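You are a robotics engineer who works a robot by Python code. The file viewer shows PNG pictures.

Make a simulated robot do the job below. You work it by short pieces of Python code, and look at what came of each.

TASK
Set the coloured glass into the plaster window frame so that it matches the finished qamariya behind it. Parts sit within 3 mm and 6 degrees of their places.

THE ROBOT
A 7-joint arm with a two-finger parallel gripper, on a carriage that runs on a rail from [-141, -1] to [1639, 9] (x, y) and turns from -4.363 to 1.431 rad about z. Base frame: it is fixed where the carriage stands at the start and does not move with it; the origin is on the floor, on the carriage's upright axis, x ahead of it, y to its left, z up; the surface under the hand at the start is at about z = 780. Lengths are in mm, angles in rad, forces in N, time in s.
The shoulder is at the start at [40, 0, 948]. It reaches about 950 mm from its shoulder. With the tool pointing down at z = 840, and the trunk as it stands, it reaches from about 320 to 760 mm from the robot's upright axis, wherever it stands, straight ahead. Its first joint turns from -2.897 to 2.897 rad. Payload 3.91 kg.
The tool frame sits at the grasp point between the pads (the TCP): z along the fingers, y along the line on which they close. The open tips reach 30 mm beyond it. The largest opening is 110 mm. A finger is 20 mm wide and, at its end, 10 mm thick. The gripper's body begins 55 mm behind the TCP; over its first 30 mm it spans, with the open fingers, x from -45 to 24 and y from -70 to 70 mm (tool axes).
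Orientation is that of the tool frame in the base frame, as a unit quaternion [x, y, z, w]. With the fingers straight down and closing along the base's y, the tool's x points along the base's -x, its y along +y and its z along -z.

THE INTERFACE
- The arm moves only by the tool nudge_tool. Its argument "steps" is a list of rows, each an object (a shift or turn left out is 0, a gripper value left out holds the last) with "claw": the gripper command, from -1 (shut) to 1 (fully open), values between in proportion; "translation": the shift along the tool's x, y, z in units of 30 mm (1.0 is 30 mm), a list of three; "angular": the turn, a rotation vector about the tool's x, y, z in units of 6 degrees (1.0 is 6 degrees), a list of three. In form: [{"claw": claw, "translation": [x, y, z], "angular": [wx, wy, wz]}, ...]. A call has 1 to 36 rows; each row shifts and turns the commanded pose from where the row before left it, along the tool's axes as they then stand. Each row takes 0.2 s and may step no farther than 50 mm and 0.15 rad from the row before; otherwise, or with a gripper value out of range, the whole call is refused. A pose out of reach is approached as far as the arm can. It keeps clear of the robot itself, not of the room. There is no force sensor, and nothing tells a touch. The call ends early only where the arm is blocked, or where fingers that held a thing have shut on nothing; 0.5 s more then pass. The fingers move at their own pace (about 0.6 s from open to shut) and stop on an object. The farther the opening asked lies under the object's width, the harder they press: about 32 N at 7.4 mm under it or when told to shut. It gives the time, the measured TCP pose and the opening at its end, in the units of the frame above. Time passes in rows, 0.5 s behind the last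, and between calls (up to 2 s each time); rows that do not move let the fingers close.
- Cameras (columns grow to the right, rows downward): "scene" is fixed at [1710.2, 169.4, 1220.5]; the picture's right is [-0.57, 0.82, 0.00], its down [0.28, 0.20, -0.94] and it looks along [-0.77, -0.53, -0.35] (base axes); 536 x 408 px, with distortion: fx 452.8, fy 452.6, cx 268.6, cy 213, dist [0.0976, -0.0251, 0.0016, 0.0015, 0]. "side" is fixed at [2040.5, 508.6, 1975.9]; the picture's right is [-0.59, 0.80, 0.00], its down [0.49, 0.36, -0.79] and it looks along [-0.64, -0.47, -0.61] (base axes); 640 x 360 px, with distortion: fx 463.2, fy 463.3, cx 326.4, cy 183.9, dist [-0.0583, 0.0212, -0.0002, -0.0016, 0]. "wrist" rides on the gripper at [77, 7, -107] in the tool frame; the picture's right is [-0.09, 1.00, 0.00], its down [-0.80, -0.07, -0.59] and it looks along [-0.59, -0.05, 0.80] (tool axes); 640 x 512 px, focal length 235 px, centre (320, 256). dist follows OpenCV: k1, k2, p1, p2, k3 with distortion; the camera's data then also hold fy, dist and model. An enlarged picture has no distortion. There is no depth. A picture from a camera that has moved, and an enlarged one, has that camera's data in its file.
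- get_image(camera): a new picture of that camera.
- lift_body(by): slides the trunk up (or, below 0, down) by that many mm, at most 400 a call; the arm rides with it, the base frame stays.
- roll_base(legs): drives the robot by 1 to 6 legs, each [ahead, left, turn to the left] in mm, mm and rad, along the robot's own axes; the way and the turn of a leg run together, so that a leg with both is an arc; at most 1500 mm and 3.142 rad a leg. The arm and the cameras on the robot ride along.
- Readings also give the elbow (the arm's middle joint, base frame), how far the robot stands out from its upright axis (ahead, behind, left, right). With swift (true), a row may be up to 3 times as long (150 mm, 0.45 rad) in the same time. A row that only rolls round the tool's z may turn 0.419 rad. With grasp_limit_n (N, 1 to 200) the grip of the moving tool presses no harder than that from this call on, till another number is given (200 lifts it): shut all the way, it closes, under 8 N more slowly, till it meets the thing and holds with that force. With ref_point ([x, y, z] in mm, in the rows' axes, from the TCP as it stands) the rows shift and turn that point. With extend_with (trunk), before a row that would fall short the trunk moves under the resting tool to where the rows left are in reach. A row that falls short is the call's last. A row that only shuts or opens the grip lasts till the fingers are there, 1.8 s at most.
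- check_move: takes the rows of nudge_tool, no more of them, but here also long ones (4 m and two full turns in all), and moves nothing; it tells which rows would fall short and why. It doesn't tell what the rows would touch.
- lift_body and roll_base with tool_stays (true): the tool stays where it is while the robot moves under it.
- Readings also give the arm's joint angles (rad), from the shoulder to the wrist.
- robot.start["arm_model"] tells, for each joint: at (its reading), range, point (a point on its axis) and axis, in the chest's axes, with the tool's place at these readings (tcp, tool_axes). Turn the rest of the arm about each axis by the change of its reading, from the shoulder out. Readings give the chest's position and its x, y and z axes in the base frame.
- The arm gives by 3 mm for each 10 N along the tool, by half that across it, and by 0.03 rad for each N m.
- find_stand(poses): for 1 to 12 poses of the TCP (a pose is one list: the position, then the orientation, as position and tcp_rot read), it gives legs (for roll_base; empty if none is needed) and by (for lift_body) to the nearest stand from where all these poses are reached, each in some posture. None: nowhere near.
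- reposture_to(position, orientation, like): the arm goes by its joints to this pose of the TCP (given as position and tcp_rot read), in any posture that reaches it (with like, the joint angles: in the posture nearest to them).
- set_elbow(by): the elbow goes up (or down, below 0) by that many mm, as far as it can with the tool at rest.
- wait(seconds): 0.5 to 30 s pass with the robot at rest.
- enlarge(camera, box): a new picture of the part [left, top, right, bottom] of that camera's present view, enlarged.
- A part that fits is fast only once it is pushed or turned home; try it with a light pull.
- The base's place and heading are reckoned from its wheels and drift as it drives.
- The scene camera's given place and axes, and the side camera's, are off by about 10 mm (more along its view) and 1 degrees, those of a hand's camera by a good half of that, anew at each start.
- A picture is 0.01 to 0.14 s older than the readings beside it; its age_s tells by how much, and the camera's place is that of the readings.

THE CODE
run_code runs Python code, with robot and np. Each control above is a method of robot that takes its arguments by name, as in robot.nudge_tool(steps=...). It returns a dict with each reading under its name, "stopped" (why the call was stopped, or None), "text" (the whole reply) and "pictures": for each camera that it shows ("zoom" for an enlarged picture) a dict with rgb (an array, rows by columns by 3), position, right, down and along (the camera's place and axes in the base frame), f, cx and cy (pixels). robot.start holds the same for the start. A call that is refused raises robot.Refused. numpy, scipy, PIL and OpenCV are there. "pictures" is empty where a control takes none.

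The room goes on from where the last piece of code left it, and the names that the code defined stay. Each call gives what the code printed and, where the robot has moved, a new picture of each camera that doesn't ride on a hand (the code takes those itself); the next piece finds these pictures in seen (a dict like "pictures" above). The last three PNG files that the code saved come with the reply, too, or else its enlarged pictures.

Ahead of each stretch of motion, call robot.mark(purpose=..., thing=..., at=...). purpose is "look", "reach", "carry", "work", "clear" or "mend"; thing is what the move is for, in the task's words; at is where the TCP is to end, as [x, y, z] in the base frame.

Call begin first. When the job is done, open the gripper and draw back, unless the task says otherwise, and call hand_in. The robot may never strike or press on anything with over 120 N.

Request:
begin()

```text
The code runs in /workdir/runs/start0.
clock: 0.0
position: [395.4, -295.6, 1048.2]
tcp_rot: [-0.001, 1.0, -0.001, 0.0]
gripper_width: 110.1
joint angles: [0.709, 0.182, 0.021, 1.665, -0.003, 1.295, -0.688]
elbow: [119.3, -67.7, 1314.8]
trunk travel left (down, up): [-393.0, 197.0]
robot x, y, heading: [0.2, 1.6, -0.003]
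stands out: [1849.0, 352.0, 227.0, 365.0]
chest position: [0.5, -1.0, 948.2]
chest axes: [[1.0, 0.0, 0.0], [0.0, 1.0, 0.0], [0.0, 0.0, 1.0]]
at 0 s; pictures: scene, side
```

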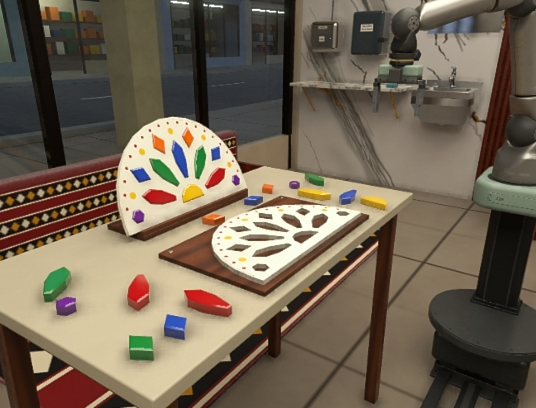

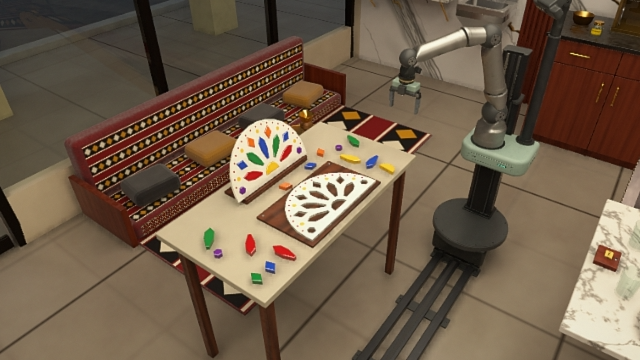

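```python
from PIL import Image
import cv2, json
print({k:v for k,v in robot.start.items() if k not in('pictures',)})
def save(p,name):
    Image.fromarray(np.asarray(p['rgb']).astype(np.uint8)).save(name)
for k,p in robot.start['pictures'].items():
    print(k,{a:b for a,b in p.items() if a!='rgb'})
w=robot.get_image(camera='wrist'); 
print(w['text'])
w0=w['pictures']['wrist']; print({a:b for a,b in w0.items() if a!='rgb'})
save(w0,'w0.png')
z1=robot.enlarge(camera='scene',box=[100,105,260,245])['pictures']['zoom']; save(z1,'z1.png')
z2=robot.enlarge(camera='side',box=[190,110,410,300])['pictures']['zoom']; save(z2,'z2.png')
print(z1['rgb'].shape,z2['rgb'].shape,{a:b for a,b in z1.items() if a!='rgb'})
```

```text
{'stopped': None, 'text': 'clock: 0.0\nposition: [395.4, -295.6, 1048.2]\ntcp_rot: [-0.001, 1.0, -0.001, 0.0]\ngripper_width: 110.1\njoint angles: [0.709, 0.182, 0.021, 1.665, -0.003, 1.295, -0.688]\nelbow: [119.3, -67.7, 1314.8]\ntrunk travel left (down, up): [-393.0, 197.0]\nrobot x, y, heading: [0.2, 1.6, -0.003]\nstands out: [1849.0, 352.0, 227.0, 365.0]\nchest position: [0.5, -1.0, 948.2]\nchest axes: [[1.0, 0.0, 0.0], [0.0, 1.0, 0.0], [0.0, 0.0, 1.0]]', 'clock': 0.0, 'position': [395.4, -295.6, 1048.2], 'tcp_rot': [-0.001, 1.0, -0.001, 0.0], 'gripper_width': 110.1, 'joint angles': [0.709, 0.182, 0.021, 1.665, -0.003, 1.295, -0.688], 'elbow': [119.3, -67.7, 1314.8], 'trunk travel left (down, up)': [-393.0, 197.0], 'robot x, y, heading': [0.2, 1.6, -0.003], 'stands out': [1849.0, 352.0, 227.0, 365.0], 'chest position': [0.5, -1.0, 948.2], 'chest axes': [[1.0, 0.0, 0.0], [0.0, 1.0, 0.0], [0.0, 0.0, 1.0]], 'arm_model': {'at': [0.70878, 0.18169, 0.02059, 1.66452, -0.00384, 1.29556, -0.68749], 'range': [[-2.86234, 2.86234], [-1.46608, 2.05949], [-2.56563, 2.56563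], [0.03491, 2.56563], [-2.86234, 2.86234], [-2.00713, 2.00713], [-3.00197, 3.00197]], 'point': [[40.0, 0.0, -160.0], [40.0, 0.0, 0.0], [55.6, -13.4, 112.1], [120.8, -68.3, 366.9], [214.4, -145.3, 372.0], [396.5, -294.7, 305.5], [396.5, -294.7, 235.5]], 'axis': [[0.0, 0.0, -1.0], [0.6509, 0.7592, 0.0], [0.1371, -0.1176, 0.9836], [0.6353, 0.7722, 0.0037], [0.7438, -0.6106, -0.2718], [0.6345, 0.7729, 0.0], [0.0, 0.0, -1.0]], 'slides': [False, False, False, False, False, False, False], 'tcp': [396.4, -294.7, 100.5], 'tool_axes': [[-1.0, 0.0, 0.0], [0.0, 1.0, 0.0], [0.0, 0.0, -1.0]]}}
scene {'position': array([1710.2,  169.4, 1220.5]), 'right': array([-0.5694,  0.822 ,  0.    ]), 'down': array([ 0.2838,  0.1966, -0.9385]), 'along': array([-0.7715, -0.5344, -0.3452]), 'f': 452.8, 'cx': 268.6, 'cy': 213.0, 'fy': 452.6, 'dist': array([ 0.0976, -0.0251,  0.0016,  0.0015,  0.    ]), 'model': 'radial', 'age_s': 0.088}
wrist {'position': array([ 318.6, -286.5, 1156.2]), 'right': array([ 8.780e-02,  9.961e-01, -1.000e-04]), 'down': array([ 0.8007, -0.0705,  0.595 ]), 'along': array([ 0.5926, -0.0523, -0.8037]), 'f': 235.1, 'cx': 320.0, 'cy': 256.0, 'age_s': 0.042}
side {'position': array([2040.5,  508.6, 1975.9]), 'right': array([-0.5943,  0.8042,  0.    ]), 'down': array([ 0.4902,  0.3623, -0.7927]), 'along': array([-0.6375, -0.4712, -0.6096]), 'f': 463.2, 'cx': 326.4, 'cy': 183.9, 'fy': 463.3, 'dist': array([-0.0583,  0.0212, -0.0002, -0.0016,  0.    ]), 'model': 'radial', 'age_s': 0.085}
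taken
{'position': array([ 318.6, -286.5, 1156.2]), 'right': array([ 8.780e-02,  9.961e-01, -1.000e-04]), 'down': array([ 0.8007, -0.0705,  0.595 ]), 'along': array([ 0.5926, -0.0523, -0.8037]), 'f': 235.1, 'cx': 320.0, 'cy': 256.0, 'age_s': 0.042}
(408, 536, 3) (358, 640, 3) {'position': array([1710.2,  169.4, 1220.5]), 'right': array([-0.5694,  0.822 ,  0.    ]), 'down': array([ 0.2838,  0.1966, -0.9385]), 'along': array([-0.7715, -0.5344, -0.3452]), 'f': 1324.4, 'cx': 524.3, 'cy': 314.6, 'age_s': 0.088}
at 0 s; pictures: w0.png, z1.png, z2.png
```

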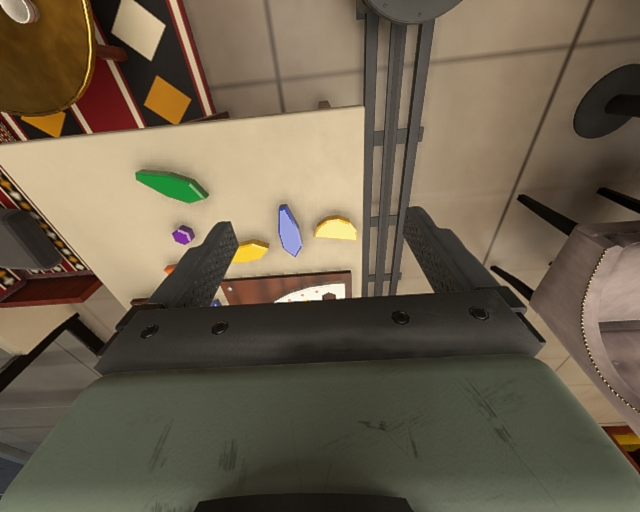

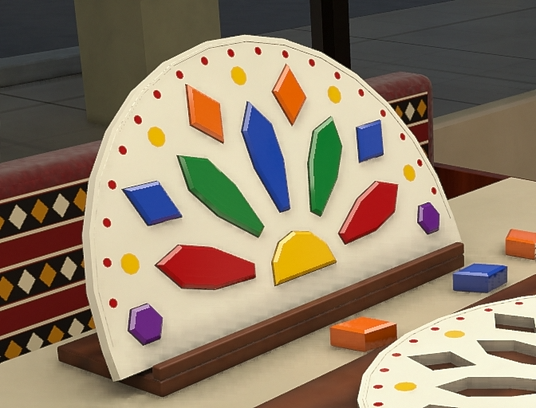

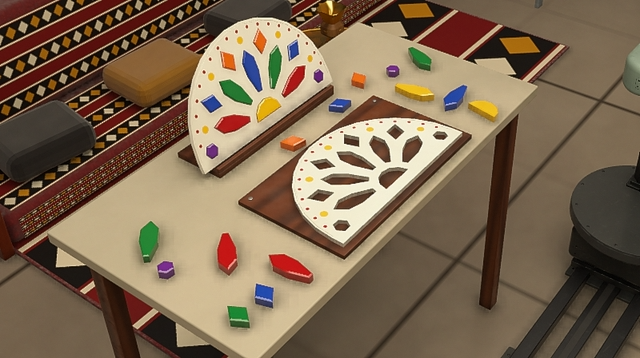

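```python
Z={}
def zoom(cam,box,name):
    z=robot.enlarge(camera=cam,box=box)['pictures']['zoom']; save(z,name+'.png'); Z[name]=z; return z
zoom('scene',[200,180,375,300],'sf')
zoom('scene',[30,240,240,380],'sn')
zoom('scene',[230,160,400,230],'sfar')
```

```text
at 0 s; pictures: sf.png, sn.png, sfar.png
```

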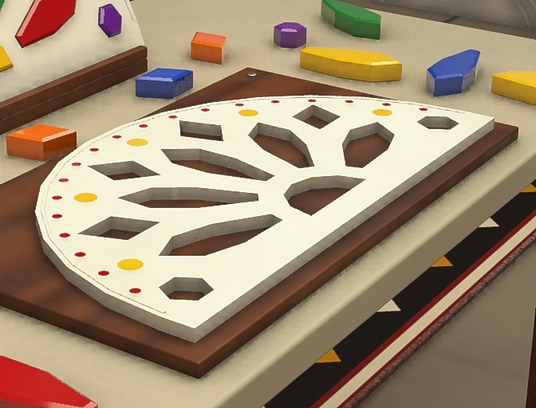

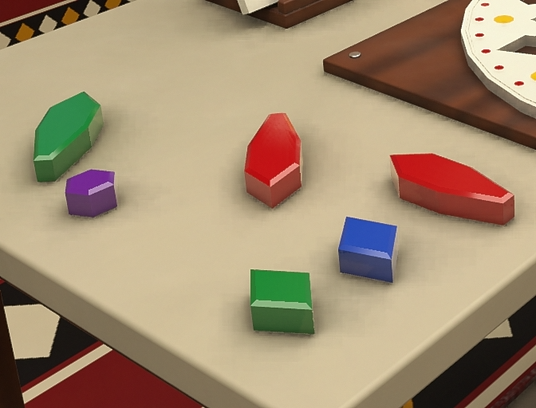

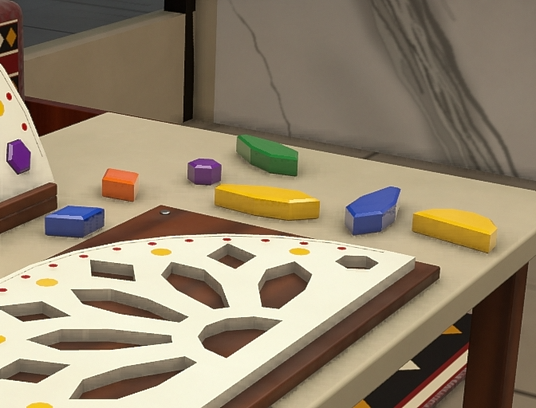

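```python
zoom('side',[250,160,390,250],'df')
zoom('side',[190,220,310,295],'dn')
zoom('side',[270,125,405,200],'dfar')
```

```text
at 0 s; pictures: df.png, dn.png, dfar.png
```

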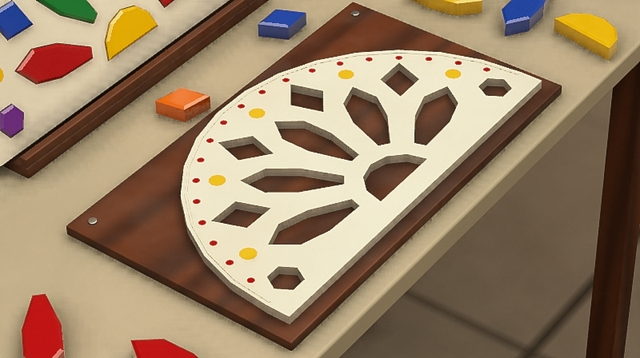

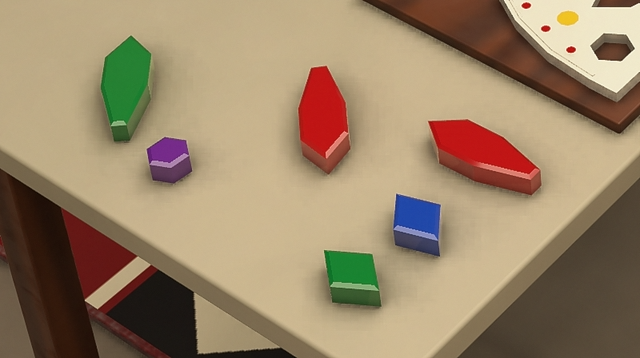

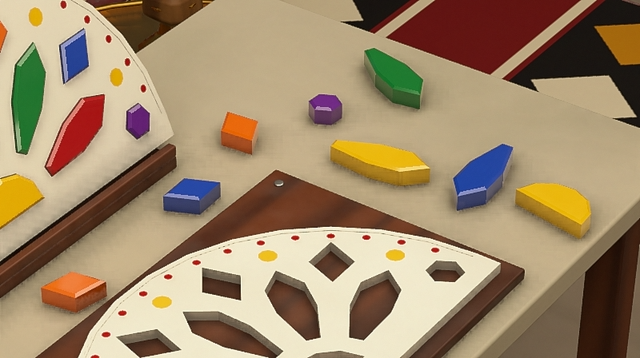

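```python
from scipy.spatial.transform import Rotation as Rot
def camR(c): return np.array([c['right'],c['down'],c['along']],float)
def proj(c,P):
    P=np.asarray(P,float); q=(P-np.asarray(c['position']))@camR(c).T
    return np.stack([c['cx']+c['f']*q[...,0]/q[...,2], c['cy']+c['f']*q[...,1]/q[...,2]],-1)
def ray(c,uv):
    uv=np.asarray(uv,float)
    d=np.stack([(uv[...,0]-c['cx'])/c['f'],(uv[...,1]-c['cy'])/c['f'],np.ones(uv.shape[:-1])],-1)
    return d@np.linalg.inv(camR(c)).T
def back(c,uv,z):
    d=ray(c,uv); o=np.asarray(c['position']); t=(z-o[2])/d[...,2]
    return o+d*t[...,None]
def tri(obs):
    A=np.zeros((3,3));b=np.zeros(3)
    for c,uv in obs:
        d=ray(c,uv);d/=np.linalg.norm(d);M=np.eye(3)-np.outer(d,d);A+=M;b+=M@c['position']
    return np.linalg.solve(A,b)
def ortho(c,z,x0,x1,y0,y1,s):
    X,Y=np.meshgrid(np.arange(x0,x1,1/s),np.arange(y1,y0,-1/s))
    uv=proj(c,np.stack([X,Y,np.full_like(X,z)],-1)).astype(np.float32)
    return cv2.remap(np.asarray(c['rgb']).astype(np.uint8),uv[...,0]-.5,uv[...,1]-.5,cv2.INTER_CUBIC)
def grid(im,x0,y1,s,step=100):
    im=im.copy();H,W=im.shape[:2]
    for x in np.arange(np.ceil(x0/step)*step,x0+W/s,step):
        u=int((x-x0)*s);cv2.line(im,(u,0),(u,H),(0,255,255),1);cv2.putText(im,str(int(x)),(u+2,12),0,.4,(255,255,255),1)
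    for y in np.arange(np.floor(y1/step)*step,y1-H/s,-step):
        v=int((y1-y)*s);cv2.line(im,(0,v),(W,v),(0,255,255),1);cv2.putText(im,str(int(y)),(2,v-2),0,.4,(255,255,255),1)
    return im
zz=robot.enlarge(camera='side',box=[130,120,440,310])['pictures']['zoom']
Image.fromarray(grid(ortho(zz,780,200,1500,-950,-200,1),200,-200,1)).save('o.png')
z=zoom('wrist',[120,140,380,320],'wz0'); print({a:b for a,b in z.items() if a!='rgb'},z['rgb'].shape)
```

```text
{'position': array([ 318.6, -286.5, 1156.2]), 'right': array([ 8.780e-02,  9.961e-01, -1.000e-04]), 'down': array([ 0.8007, -0.0705,  0.595 ]), 'along': array([ 0.5926, -0.0523, -0.8037]), 'f': 578.7, 'cx': 492.3, 'cy': 320.0, 'age_s': 0.042} (512, 640, 3)
at 0 s; pictures: o.png, wz0.png
```

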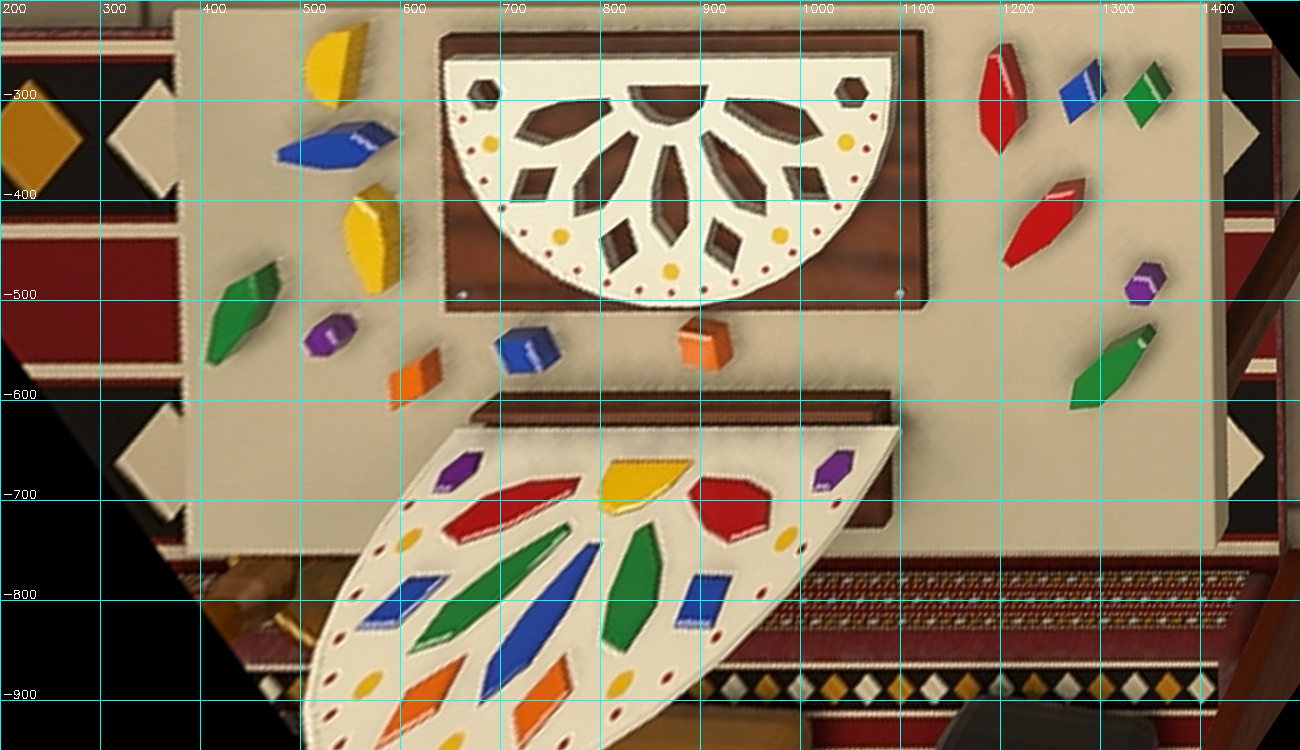

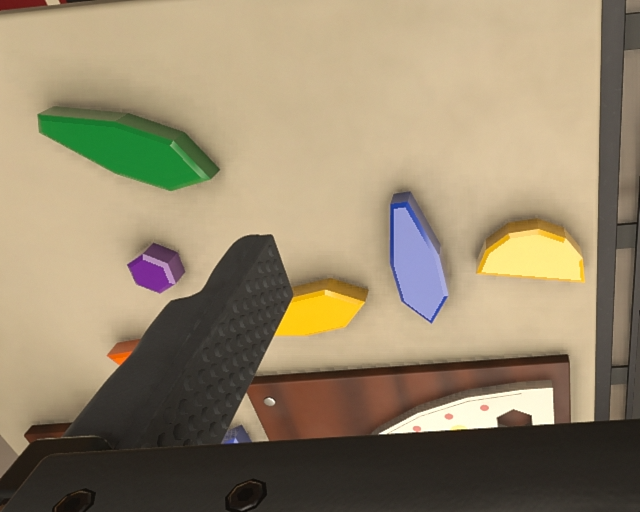

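```python
zoom('scene',[120,300,209,368],'s_a')
zoom('scene',[215,232,304,300],'s_b')
zoom('scene',[150,262,239,330],'s_c')
```

```text
at 0 s; pictures: s_a.png, s_b.png, s_c.png
```

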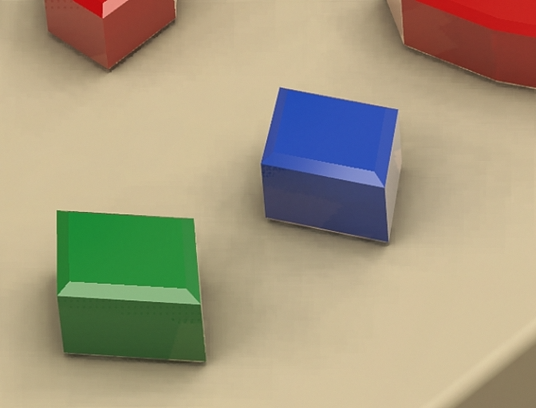

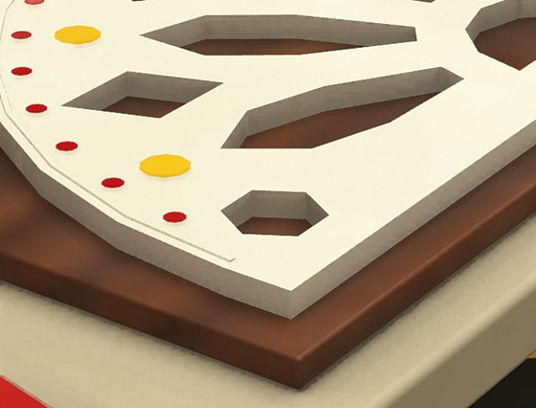

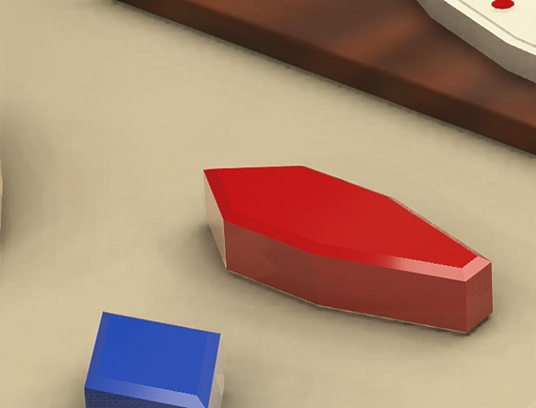

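```python
zoom('wrist',[125,160,232,246],'w0_a')
zoom('wrist',[262,190,369,276],'w0_b')
zoom('wrist',[215,225,365,315],'w0_c')
```

```text
at 0 s; pictures: w0_a.png, w0_b.png, w0_c.png
```

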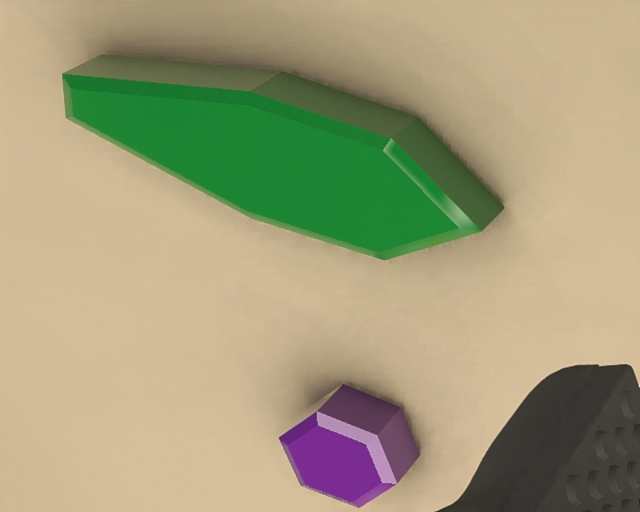

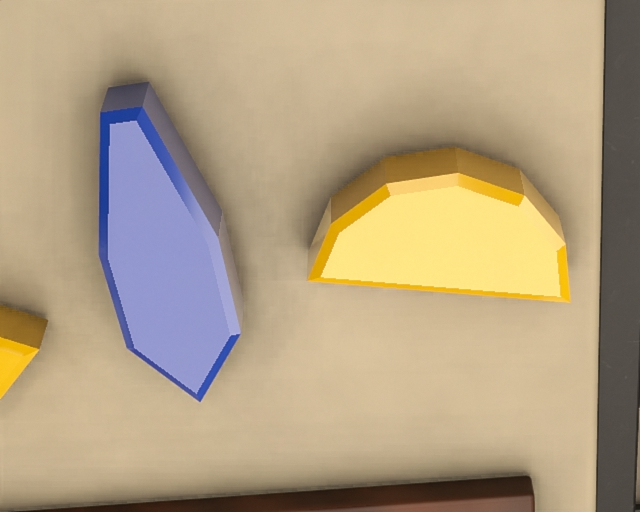

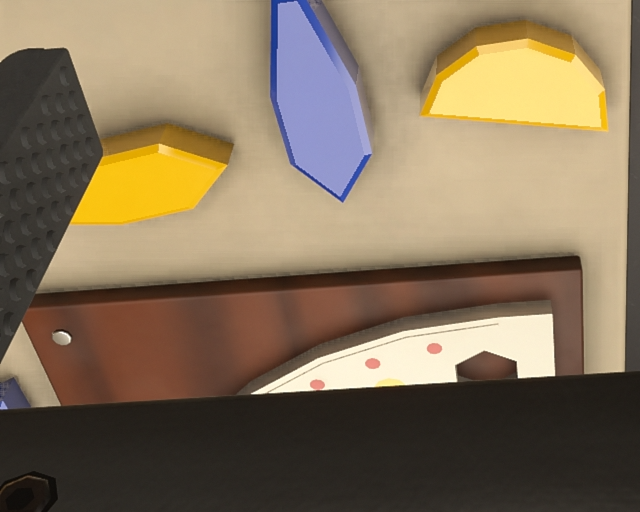

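```python
np.set_printoptions(precision=2,suppress=True,linewidth=160)
print('screw',tri([(Z['w0_c'],(62,338)),(Z['sfar'],(166,212)),(Z['dfar'],(279,183))]), tri([(Z['w0_c'],(62,338)),(Z['sfar'],(166,212))]),tri([(Z['w0_c'],(62,338)),(Z['dfar'],(279,183))]))
print('frame corner',tri([(Z['w0_c'],(552,314)),(Z['sfar'],(415,256)),(Z['dfar'],(500,263))]),tri([(Z['w0_c'],(552,314)),(Z['sfar'],(415,256))]),tri([(Z['w0_c'],(552,314)),(Z['dfar'],(500,263))]))
def height(c,uvb,uvt,zb):
    P=back(c,uvb,zb); hs=np.arange(0,400,.1)
    e=np.linalg.norm(proj(c,P+hs[:,None]*np.array([0,0,1]))-uvt,axis=1); return P,hs[e.argmin()],e.min()
print(height(Z['s_a'],(388,241),(384,186),780),height(Z['s_a'],(205,361),(201,304),780))
print('board',height(Z['s_b'],(301,389),(301,356),780),'frame',height(Z['s_b'],(291,319),(291,290),792))
print(back(Z['w0_a'],[(63,74),(67,118),(250,217),(385,260),(482,230),(390,139),(253,92)],800))
print(back(Z['w0_b'],[(308,281),(330,222),(388,184),(458,173),(523,195),(566,244),(570,302)],800))
print(back(Z['w0_a'],[(318,412),(377,435),(396,483),(359,508),(300,486),(279,438)],800))
print(back(Z['s_a'],[(280,88),(398,109),(384,186),(262,163)],800))
print('model top',tri([(Z['z1'] if 'z1' in Z else z1,(250,35)),(z2,(258,18))]),tri([(z1,(118,380)),(z2,(206,176))]))
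```

```text
screw [ 658.53 -505.72  794.69] [ 652.31 -510.53  802.95] [ 659.97 -505.7   784.18]
frame corner [ 655.94 -262.27  803.01] [ 646.88 -268.51  811.08] [ 659.26 -259.73  793.3 ]
(array([1282.04, -289.71,  780.  ]), np.float64(17.1), np.float64(0.1422949667127606)) (array([1343.31, -292.05,  780.  ]), np.float64(16.8), np.float64(1.9330602953240494))
board (array([1102.75, -259.52,  780.  ]), np.float64(11.700000000000001), np.float64(0.10668537500663033)) frame (array([1086.02, -275.14,  792.  ]), np.float64(10.4), np.float64(0.14131855115282907))
[[ 402.53 -570.59  800.  ]
 [ 413.2  -575.7   800.  ]
 [ 442.78 -541.7   800.  ]
 [ 457.78 -510.95  800.  ]
 [ 451.75 -481.45  800.  ]
 [ 425.69 -495.78  800.  ]
 [ 411.02 -525.26  800.  ]]
[[ 538.78 -317.59  800.  ]
 [ 519.33 -309.13  800.  ]
 [ 508.48 -291.48  800.  ]
 [ 506.73 -271.46  800.  ]
 [ 515.39 -253.19  800.  ]
 [ 532.74 -240.83  800.  ]
 [ 553.14 -239.53  800.  ]]
[[ 501.91 -550.2   800.  ]
 [ 510.96 -536.31  800.  ]
 [ 527.75 -537.67  800.  ]
 [ 535.56 -552.71  800.  ]
 [ 526.24 -567.08  800.  ]
 [ 509.41 -565.62  800.  ]]
[[1267.98 -342.92  800.  ]
 [1256.95 -308.85  800.  ]
 [1284.97 -286.53  800.  ]
 [1295.8  -320.33  800.  ]]
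model top [ 896.27 -654.44 1056.68] [1166.97 -548.56  858.01]
at 0 s; pictures: none, as the robot has not moved
```

```python
zoom('scene',[330,0,480,125],'g_s')
zoom('side',[350,45,470,120],'g_d')
zoom('wrist',[100,180,560,380],'g_w')
```

```text
at 0 s; pictures: g_s.png, g_d.png, g_w.png
```

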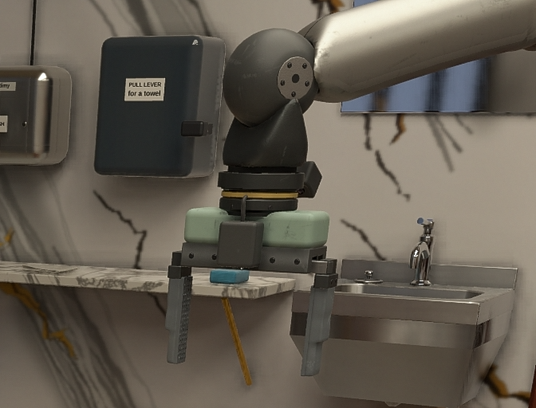

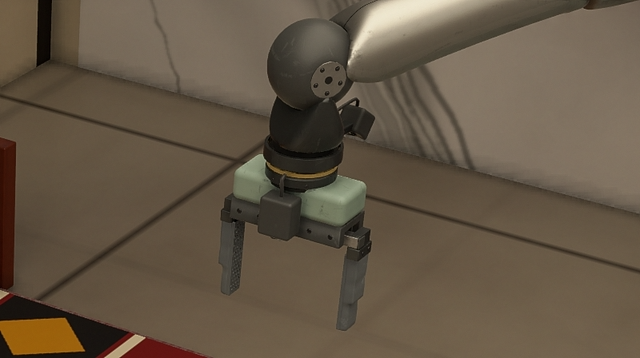

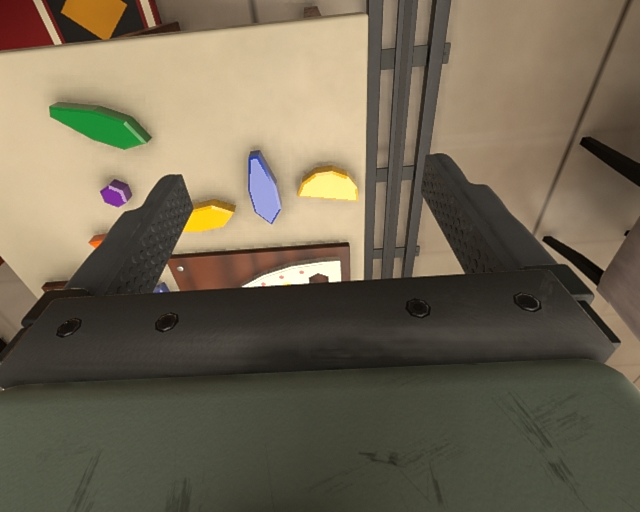

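```python
zoom('wrist',[150,205,257,291],'f0_l')
zoom('wrist',[390,195,497,281],'f0_r')
c=Z['f0_l']
# nominal mount
st=robot.start
Rt=Rot.from_quat(st['tcp_rot']).as_matrix(); pt=np.array(st['position'])
print(camR(w0)@Rt, Rt.T@(w0['position']-pt))
Rn=camR(w0)@np.diag([-1,1,-1.])
print(Rn)
for nm,sg in(('f0_l',-1),('f0_r',1)):
    c=dict(Z[nm]); c.update(position=np.array([77,7,-107.]),right=Rn[0],down=Rn[1],along=Rn[2])
    print(nm,proj(c,[[10,55*sg,30],[-10,55*sg,30],[10,65*sg,30],[10,55*sg,0]]), c['f'],c['cx'],c['cy'])
r=robot.get_image(camera='wrist'); print({k:v for k,v in r.items() if k!='pictures'})
```

```text
[[-0.09  1.   -0.  ]
 [-0.8  -0.07 -0.59]
 [-0.59 -0.05  0.8 ]] [  76.78    9.04 -108.02]
[[-0.09  1.    0.  ]
 [-0.8  -0.07 -0.59]
 [-0.59 -0.05  0.8 ]]
f0_l [[502.7   88.7 ]
 [554.32 240.08]
 [413.65  95.86]
 [407.13 242.3 ]] 1399.8 1013.6 303.6
f0_r [[ 95.1   66.21]
 [ 72.53 229.18]
 [191.91  58.43]
 [194.96 210.91]] 1399.8 -415.3 363.2
{'stopped': None, 'text': 'taken', 'taken': ''}
at 0 s; pictures: f0_l.png, f0_r.png
```

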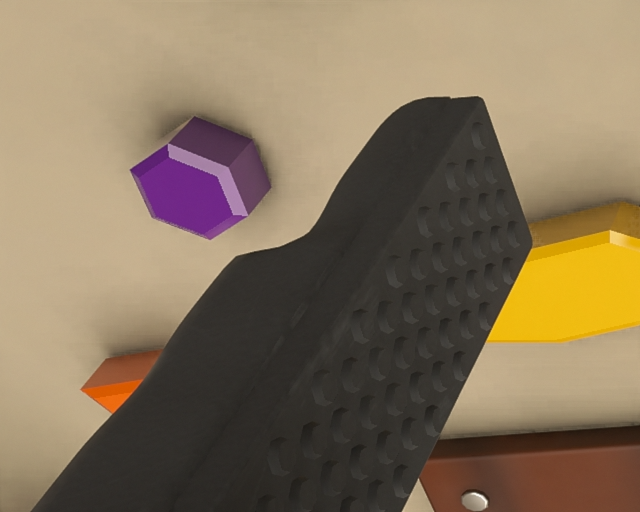

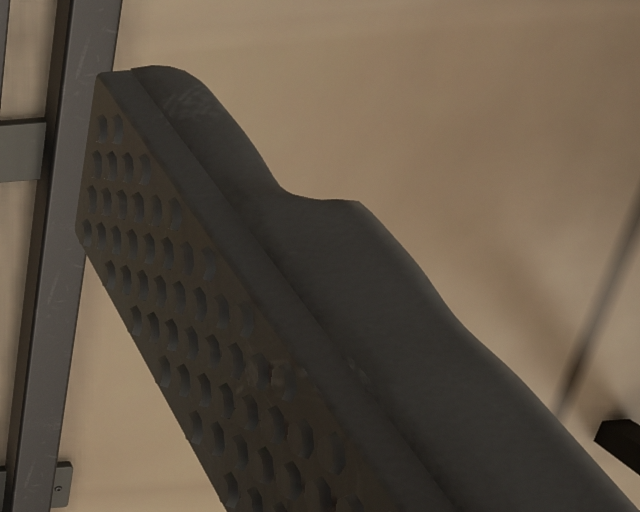

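```python
lib=r'''
import numpy as np, cv2
from PIL import Image
from scipy.optimize import least_squares
from scipy.ndimage import map_coordinates, gaussian_filter
from scipy.spatial.transform import Rotation as Rot
D=np.pi/180
def Rtool(psi):
    c,s=np.cos(psi*D),np.sin(psi*D)
    return np.array([[c,s,0],[s,-c,0],[0,0,-1.]])
def rot2(a):
    c,s=np.cos(a*D),np.sin(a*D); return np.array([[c,-s],[s,c]])
def inset(P,b):
    P=np.asarray(P,float); e=np.roll(P,-1,0)-P; e/=np.linalg.norm(e,axis=1)[:,None]
    n=np.stack([-e[:,1],e[:,0]],1); n0=np.roll(n,1,0)
    return P+b*(n+n0)/(1+(n*n0).sum(1))[:,None]
def poly(kind,s):
    if kind=='petal':   # origin: middle of the parallel part; +x to the point
        lb,lm,lt,wb,w=s
        return np.array([[-lb,-wb],[-lm,-w],[lm,-w],[lt,0],[lm,w],[-lm,w],[-lb,wb]])
    if kind=='dia':
        a,b=s; return np.array([[a,0],[0,b],[-a,0],[0,-b]])
    if kind=='hex':
        a=np.arange(6)*60*D; return s[0]*np.stack([np.cos(a),np.sin(a)],1)
    if kind=='sun':  # origin: midway between flat and apex; +x to the apex
        a=np.linspace(-90,90,7)*D; return np.stack([s[1]*(np.cos(a)-.5),s[0]*np.sin(a)],1)
def lift(P,z): return np.c_[P,np.full(len(P),z)]
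def prism(P,h1,h,b):
    return np.r_[lift(P,0),lift(P,h1),lift(inset(P,b),h)]
def prism_edges(V,cam,inner=True):
    n=len(V)//3; E=[]
    def vis(a,b,c):
        nn=np.cross(V[b]-V[a],V[c]-V[a]); nn/=np.linalg.norm(nn); d=cam-V[a]; return nn@d/np.linalg.norm(d)
    sv=[vis(i,(i+1)%n,n+i) for i in range(n)]
    bv=[vis(n+i,n+(i+1)%n,2*n+i) for i in range(n)]
    for i in range(n):
        j=(i+1)%n
        if sv[i]>.1: E.append((i,j))
        if bv[i]>.15 and not (0<sv[i]<.1): E.append((n+i,n+j))
        if (inner and bv[i]>.3) or bv[i]<0: E.append((2*n+i,2*n+j))
        if max(sv[i],sv[i-1])>.15: E.append((i,n+i))
    return E
def cproj(c,P):
    q=(np.asarray(P,float)-c[0])@c[1].T
    return np.stack([c[3]+c[2]*q[...,0]/q[...,2],c[4]+c[2]*q[...,1]/q[...,2]],-1)
def cback(c,uv,z):
    uv=np.asarray(uv,float)
    d=np.stack([(uv[...,0]-c[3])/c[2],(uv[...,1]-c[4])/c[2],np.ones(uv.shape[:-1])],-1)@c[1]
    return c[0]+d*((z-c[0][2])/d[...,2])[...,None]
def prep(im):
    if 'sm' not in im:
        a=np.asarray(im['rgb']).astype(np.float32); im['sm']=cv2.GaussianBlur(a,(0,0),.8)
    return im['sm']
def search(im,a,b,r,mask=None,step=7,thr=2.0,pol=0):
    sm=prep(im); H,W=sm.shape[:2]; L=np.linalg.norm(b-a)
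    if L<8 or L>5000: return np.zeros((0,2))
    t=(b-a)/L; n=np.array([-t[1],t[0]]); k=int(np.clip(L/step,2,14))
    S=a+np.linspace(.15,.85,k)[:,None]*(b-a)
    ok=(S[:,0]>r+3)&(S[:,0]<W-r-3)&(S[:,1]>r+3)&(S[:,1]<H-r-3); S=S[ok]
    if mask is not None and len(S): S=S[mask[S[:,1].astype(int),S[:,0].astype(int)]==0]
    if not len(S): return np.zeros((0,2))
    o=np.arange(-r-1,r+1.01,.5); pr=0
    for w in(-2,-1,0,1,2):
        Q=(S[:,None]+o[None,:,None]*n+w*t-.5).astype(np.float32)
        pr=pr+cv2.remap(sm,Q[...,0],Q[...,1],cv2.INTER_LINEAR)/5
    d=(pr[:,2:]-pr[:,:-2]); oo=o[1:-1]
    g=np.linalg.norm(d,axis=2) if not pol else np.maximum(0,pol*d.sum(2)/1.73)
    out=[]
    for s,gi in zip(S,g):
        pk=[i for i in range(1,len(gi)-1) if gi[i]>=gi[i-1] and gi[i]>gi[i+1] and gi[i]>thr]
        if not pk: continue
        i=max(pk,key=lambda i:np.sqrt(gi[i])*np.exp(-.5*(oo[i]/(.8*r))**2))
        dd=.5*(gi[i-1]-gi[i+1])/(gi[i-1]-2*gi[i]+gi[i+1]-1e-9)
        out.append(s+n*(oo[i]+.5*dd))
    return np.array(out).reshape(-1,2)
def lres(uv,I,J,T):
    a=uv[I];e=uv[J]-a; e=e/np.linalg.norm(e,axis=1)[:,None]
    return (T[:,0]-a[:,0])*e[:,1]-(T[:,1]-a[:,1])*e[:,0]
def match(im,uv,E,r,mask=None,pol=0,thr=2.):
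    I=[];J=[];T=[]
    for i,j in E:
        for p in search(im,uv[i],uv[j],r,mask,pol=pol,thr=thr): I.append(i);J.append(j);T.append(p)
    return np.array(I,int),np.array(J,int),np.array(T).reshape(-1,2)
def draw(img,uv,E,col=(255,0,255)):
    for i,j in E:
        if np.abs(uv[[i,j]]).max()<1e4:
            cv2.line(img,tuple(int(x) for x in np.round((uv[i]-.5)*16)),tuple(int(x) for x in np.round((uv[j]-.5)*16)),col,1,cv2.LINE_AA,4)
def u8(im): return np.ascontiguousarray(np.asarray(im['rgb']).astype(np.uint8)).copy()
'''
open('lib.py','w').write(lib); exec(lib)
u_,_,vt_=np.linalg.svd(Rn); Rn=u_@vt_
Cn=np.array([77,6.8,-107.])
def mountcam(m,im): return (Cn+m[:3],Rn@Rot.from_rotvec(m[3:]*D).as_matrix().T,im['f'],im['cx'],im['cy'])
# finger pad outline fit
def padV(w,sg,hw=10,zt=30): return np.array([[hw,sg*w/2,zt],[-hw,sg*w/2,zt],[-hw,sg*w/2,-5],[hw,sg*w/2,-5],[hw,sg*(w/2+3),zt]],float)
padE=[(0,1),(1,2),(0,4)]
FO=[(Z['f0_l'],110,-1,[(482,97),(532,245)]),(Z['f0_r'],110,1,[(97,73),(76,233)])]
def fr(m):
    return np.r_[np.concatenate([(cproj(mountcam(m,im),padV(w,sg)[:2])-pts).ravel()/2 for im,w,sg,pts in FO]),m[:3]/4,m[3:]/.5]
m=least_squares(fr,np.zeros(6)).x; print(m,fr(m))
ims=[]
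for im,w,sg,pts in FO:
    g=u8(im); g=np.clip(255*(g/255.)**.55,0,255).astype(np.uint8); draw(g,cproj(mountcam(m,im),padV(w,sg)),padE+[(0,3)]); ims.append(g)
Image.fromarray(np.hstack(ims)).save('o.png')
```

```text
[-0.55  0.81  3.95 -0.09 -0.32 -0.07] [-0.77 -1.46  1.48  1.5   0.38 -1.37 -1.02  1.53 -0.14  0.2   0.99 -0.18 -0.64 -0.15]
at 0 s; pictures: o.png
```

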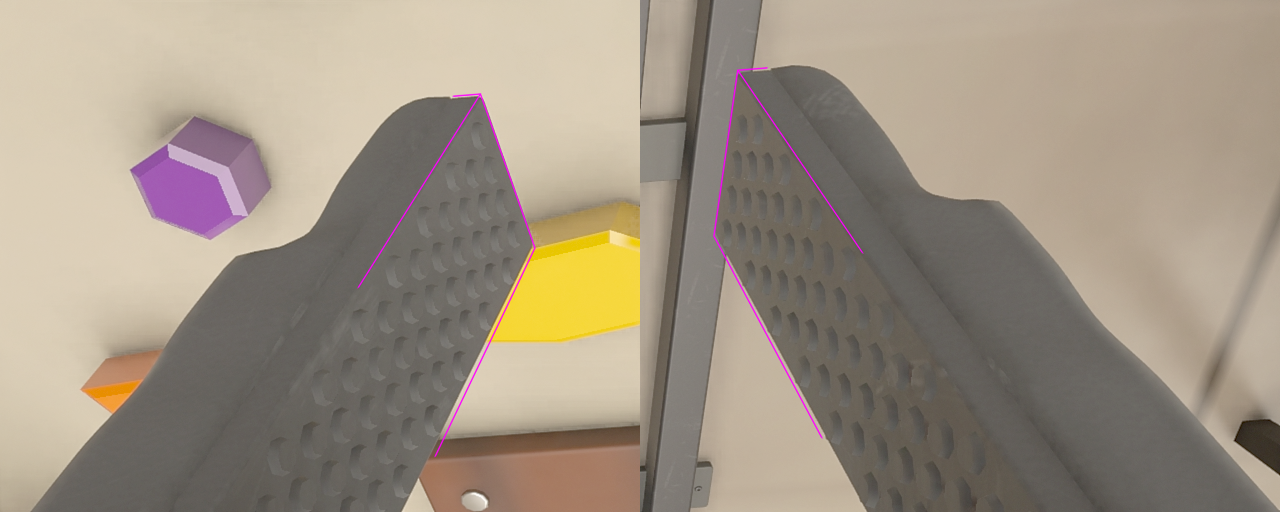

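```python
lib2=r'''
def toolpose_from_cam(im):
    Rc=camR(im); u,_,vt=np.linalg.svd(Rc); Rc=u@vt
    Rt=Rc.T@Rn
    return np.asarray(im['position'])-Rt@Cn,Rt
def wcam(m,p,R,im):
    c=mountcam(m,im); return (p+R@c[0],c[1]@R.T)+c[2:]
def fcam(im):
    Rc=camR(im); u,_,vt=np.linalg.svd(Rc)
    return (np.asarray(im['position'],float),u@vt,im['f'],im['cx'],im['cy'])
def place(V,pose,z):
    W=V.copy(); W[:,:2]=V[:,:2]@rot2(pose[2]).T+pose[:2]; W[:,2]+=z; return W
def trap(n,ra=3):
    v=np.minimum(1,np.minimum((np.arange(n)+.6)/ra,(n-np.arange(n)-.4)/ra)); return np.cumsum(v)/v.sum()
def w2c(w): return float(np.clip(w/55-1,-1,1))
def plan(p1,psi1,w1=None,up=0,ztop=None,vmax=42,wmax=8.2,start=None):
    p0,psi0,w0=start or (S['p'],S['psi'],S['w']); p1=np.array(p1,float); w1=w0 if w1 is None else w1
    d=np.linalg.norm((p1-p0)[:2] if ztop is not None else p1-p0); a=abs(psi1-psi0); n=2
    while True:
        s=trap(n); mx=np.diff(np.r_[0,s]).max()
        if mx*d<=vmax and mx*a<=wmax: break
        n+=1
    out=[]
    if ztop is None:
        for k in s: out.append((p0+k*(p1-p0),psi0+k*(psi1-psi0),w0+k*(w1-w0)))
        return out
    n=max(n,5); s=trap(n); z=p0[2]
    if up:
        for k in(.15,.5,1.): out.append((np.r_[p0[:2],p0[2]+k*up],psi0,w0))
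        z=p0[2]+up
    for i,k in enumerate(s):
        a_=min(1,(i+1)/3); a_=1-(1-a_)**2
        b_=np.clip((i+1-(n-3))/3,0,1); b_=b_*b_*(3-2*b_)
        zz=z+a_*(ztop-z)+b_*(p1[2]-ztop)
        out.append((np.r_[p0[:2]+k*(p1-p0)[:2],zz],psi0+k*(psi1-psi0),w1 if i>=1 else w0))
    return out
def rows_of(way):
    p,psi=S['p'],S['psi']; rows=[]
    for q,ps,w in way:
        t=Rtool(psi).T@(q-p)/30
        rows.append(dict(claw=w2c(w),translation=[float(x) for x in t],angular=[0,0,float(-(ps-psi)/6)])); p,psi=q,ps
    return rows
LOG=[]
def run(way,**kw):
    while way:
        part,way=way[:36],way[36:]
        r=robot.nudge_tool(steps=rows_of(part),**kw)
        S['p'],S['psi'],S['w']=np.array(part[-1][0]),part[-1][1],part[-1][2]; S['r']=r; report(r)
        if r['stopped']: raise RuntimeError(r['text'])
    return r
def report(r):
    R=Rot.from_quat(r['tcp_rot']).as_matrix(); e=Rot.from_matrix(R@Rtool(S['psi']).T).as_rotvec()/D
    LOG.append((S['p'].copy(),S['psi'],S['w'],{k:v for k,v in r.items() if k!='pictures'}))
    print('t',r['clock'],'cmd',S['p'],round(S['psi'],1),'read-cmd',np.array(r['position'])-S['p'],'rot',e,'w',r['gripper_width'],'q',r['joint angles'],r['stopped'])
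'''
open('lib2.py','w').write(lib2); exec(lib2)
S=dict(p=np.array([395.8,-294.6,1048.7]),psi=180.,w=110.,r=robot.start)
SH=dict(petal=np.array([62,17,40,6,17.]),dia=np.array([29,20.]),hex=np.array([17.]),sun=np.array([39.,39]),h=np.array([17.,20,2.5]))
def model(kind,SH=None):
    SH=SH or globals()['SH']; return prism(poly(kind,SH[kind]),*SH['h'])
def fit1(kind,pose,cams_ims,z,rs=(10,6,3,2),masks=None,V=None):
    pose=np.array(pose,float); V=model(kind) if V is None else V
    for r in rs:
        M=[]
        for k,(c,im) in enumerate(cams_ims):
            W=place(V,pose,z); M.append(match(im,cproj(c,W),prism_edges(W,c[0],inner=r<5),r,masks[k] if masks else None))
        f=lambda x:np.concatenate([lres(cproj(c,place(V,x,z)),*mm) for (c,im),mm in zip(cams_ims,M)])
        pose=least_squares(f,pose,loss='cauchy',f_scale=r/3).x
    e=f(pose); return pose,len(e),np.median(np.abs(e))
c=wcam(m,S['p'],Rtool(180),Z['w0_b'])
P=cback(c,[(308,281),(458,173),(570,302)],797)[:,:2]; mid=(P[0]+P[2])/2; d=P[1]-mid
print(np.linalg.norm(P[0]-P[2]),np.linalg.norm(d),(P[1]+mid)/2,np.arctan2(d[1],d[0])/D)
ps,n,e=fit1('sun',[*(P[1]+mid)/2,np.arctan2(d[1],d[0])/D],[(c,Z['w0_b'])],780); print(ps,n,e)
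g=u8(Z['w0_b']); W=place(model('sun'),ps,780); draw(g,cproj(c,W),prism_edges(W,c[0])); Image.fromarray(g).save('o.png')
way=plan([ps[0],ps[1],868],ps[2]-90,58); print(len(way)); print(robot.check_move(steps=rows_of(way))['text'])
zoom('wrist',[0,60,400,320],'w0_wide');
```

```text
79.3635739017124 39.962024236027105 [ 528.93 -274.68] 169.87791419644185
[ 528.34 -274.65  169.31] 148 0.7637173855880377
16
every row is in reach
at 0 s; pictures: scene, side, o.png, w0_wide.png
```

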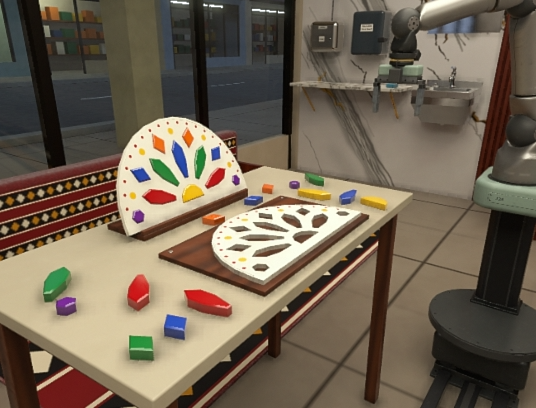

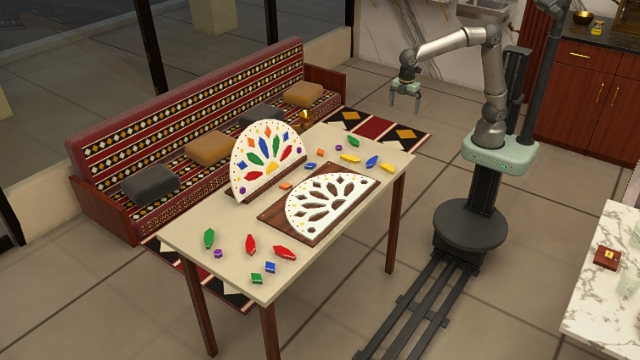

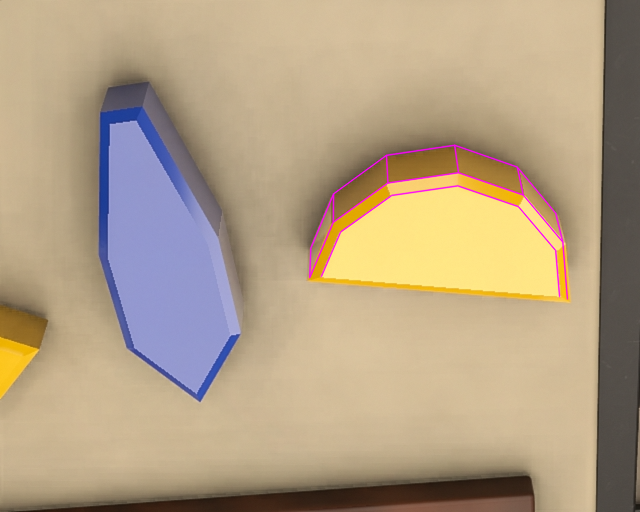

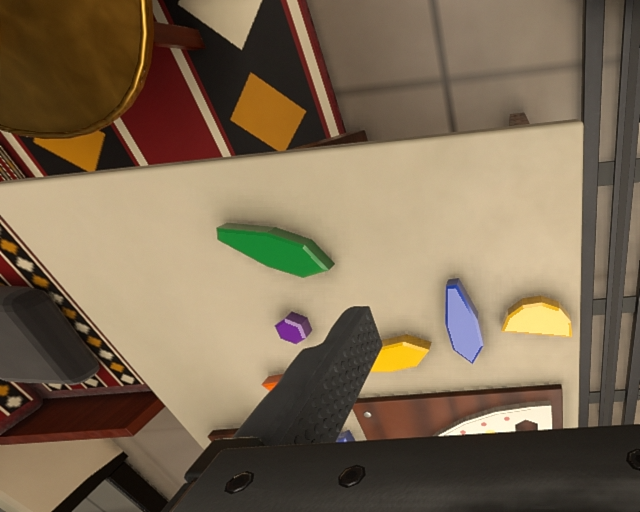

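```python
VIEWS=[dict(p=S['p'].copy(),psi=180.,w=110.,r=robot.start,ims=[Z['w0_a'],Z['w0_b'],Z['w0_c'],Z['f0_l'],Z['f0_r']],full=w0)]
def newview():
    f=robot.get_image(camera='wrist')['pictures']['wrist']
    v=dict(p=S['p'].copy(),psi=S['psi'],w=S['r']['gripper_width'],r=S['r'],ims=[],full=f); VIEWS.append(v)
    p,R=toolpose_from_cam(f); print('view',len(VIEWS)-1,'cam-cmd',p-S['p'],Rot.from_matrix(R@Rtool(S['psi']).T).as_rotvec()/D)
    return v
def vz(v,box):
    im=robot.enlarge(camera='wrist',box=[int(b) for b in box])['pictures']['zoom']; v['ims'].append(im); return im
robot.mark(purpose='reach',thing='yellow half-round glass',at=[float(ps[0]),float(ps[1]),821])
run(way)
v=newview(); save(v['full'],'o.png')
```

```text
t 3.6 cmd [ 528.34 -274.65  868.  ] 79.3 read-cmd [-0.04  0.75  0.6 ] rot [-0.22  0.26  0.07] w 57.8 q [0.349, 0.599, -0.23, 1.58, 0.15, 0.983, 1.133] None
view 1 cam-cmd [ 1.67  1.14 -1.68] [-0.15  0.08  0.09]
at 4 s; pictures: scene, side, o.png
```

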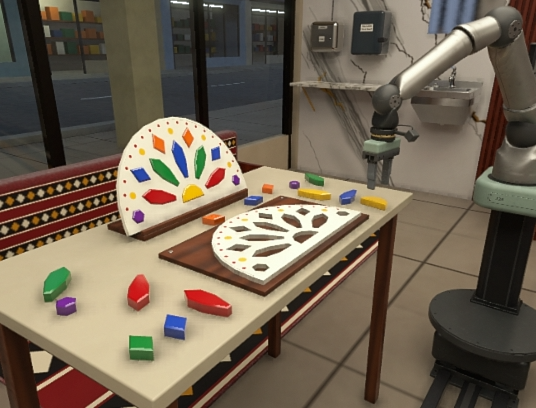

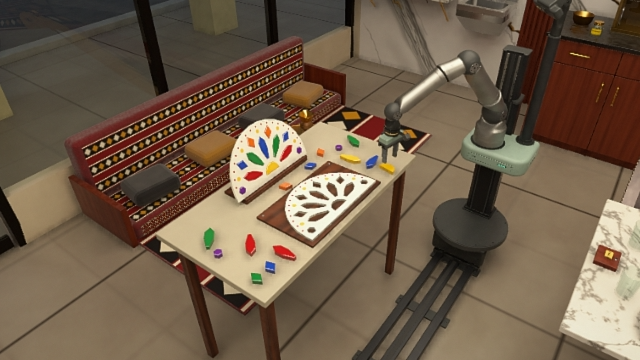

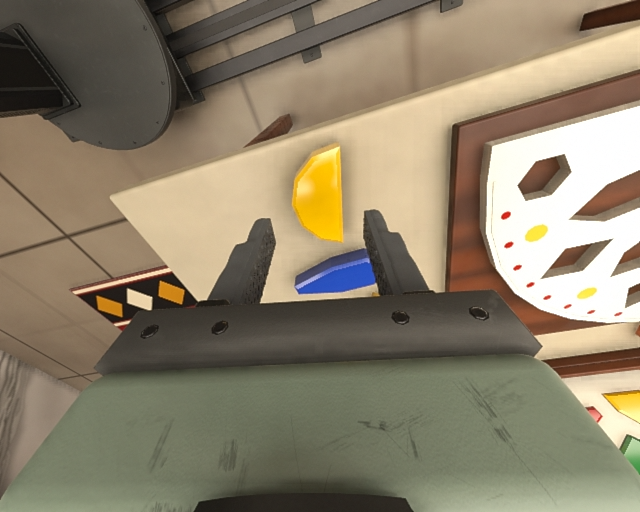

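```python
a=vz(v,[245,135,395,255]); b=vz(v,[440,105,620,249]); c_=vz(v,[470,180,640,316]); d_=vz(v,[280,225,387,311])
Image.fromarray(np.vstack([np.hstack([u8(a),u8(b)]),np.hstack([u8(c_),u8(d_)])])).save('o.png')
```

```text
at 4 s; pictures: o.png
```

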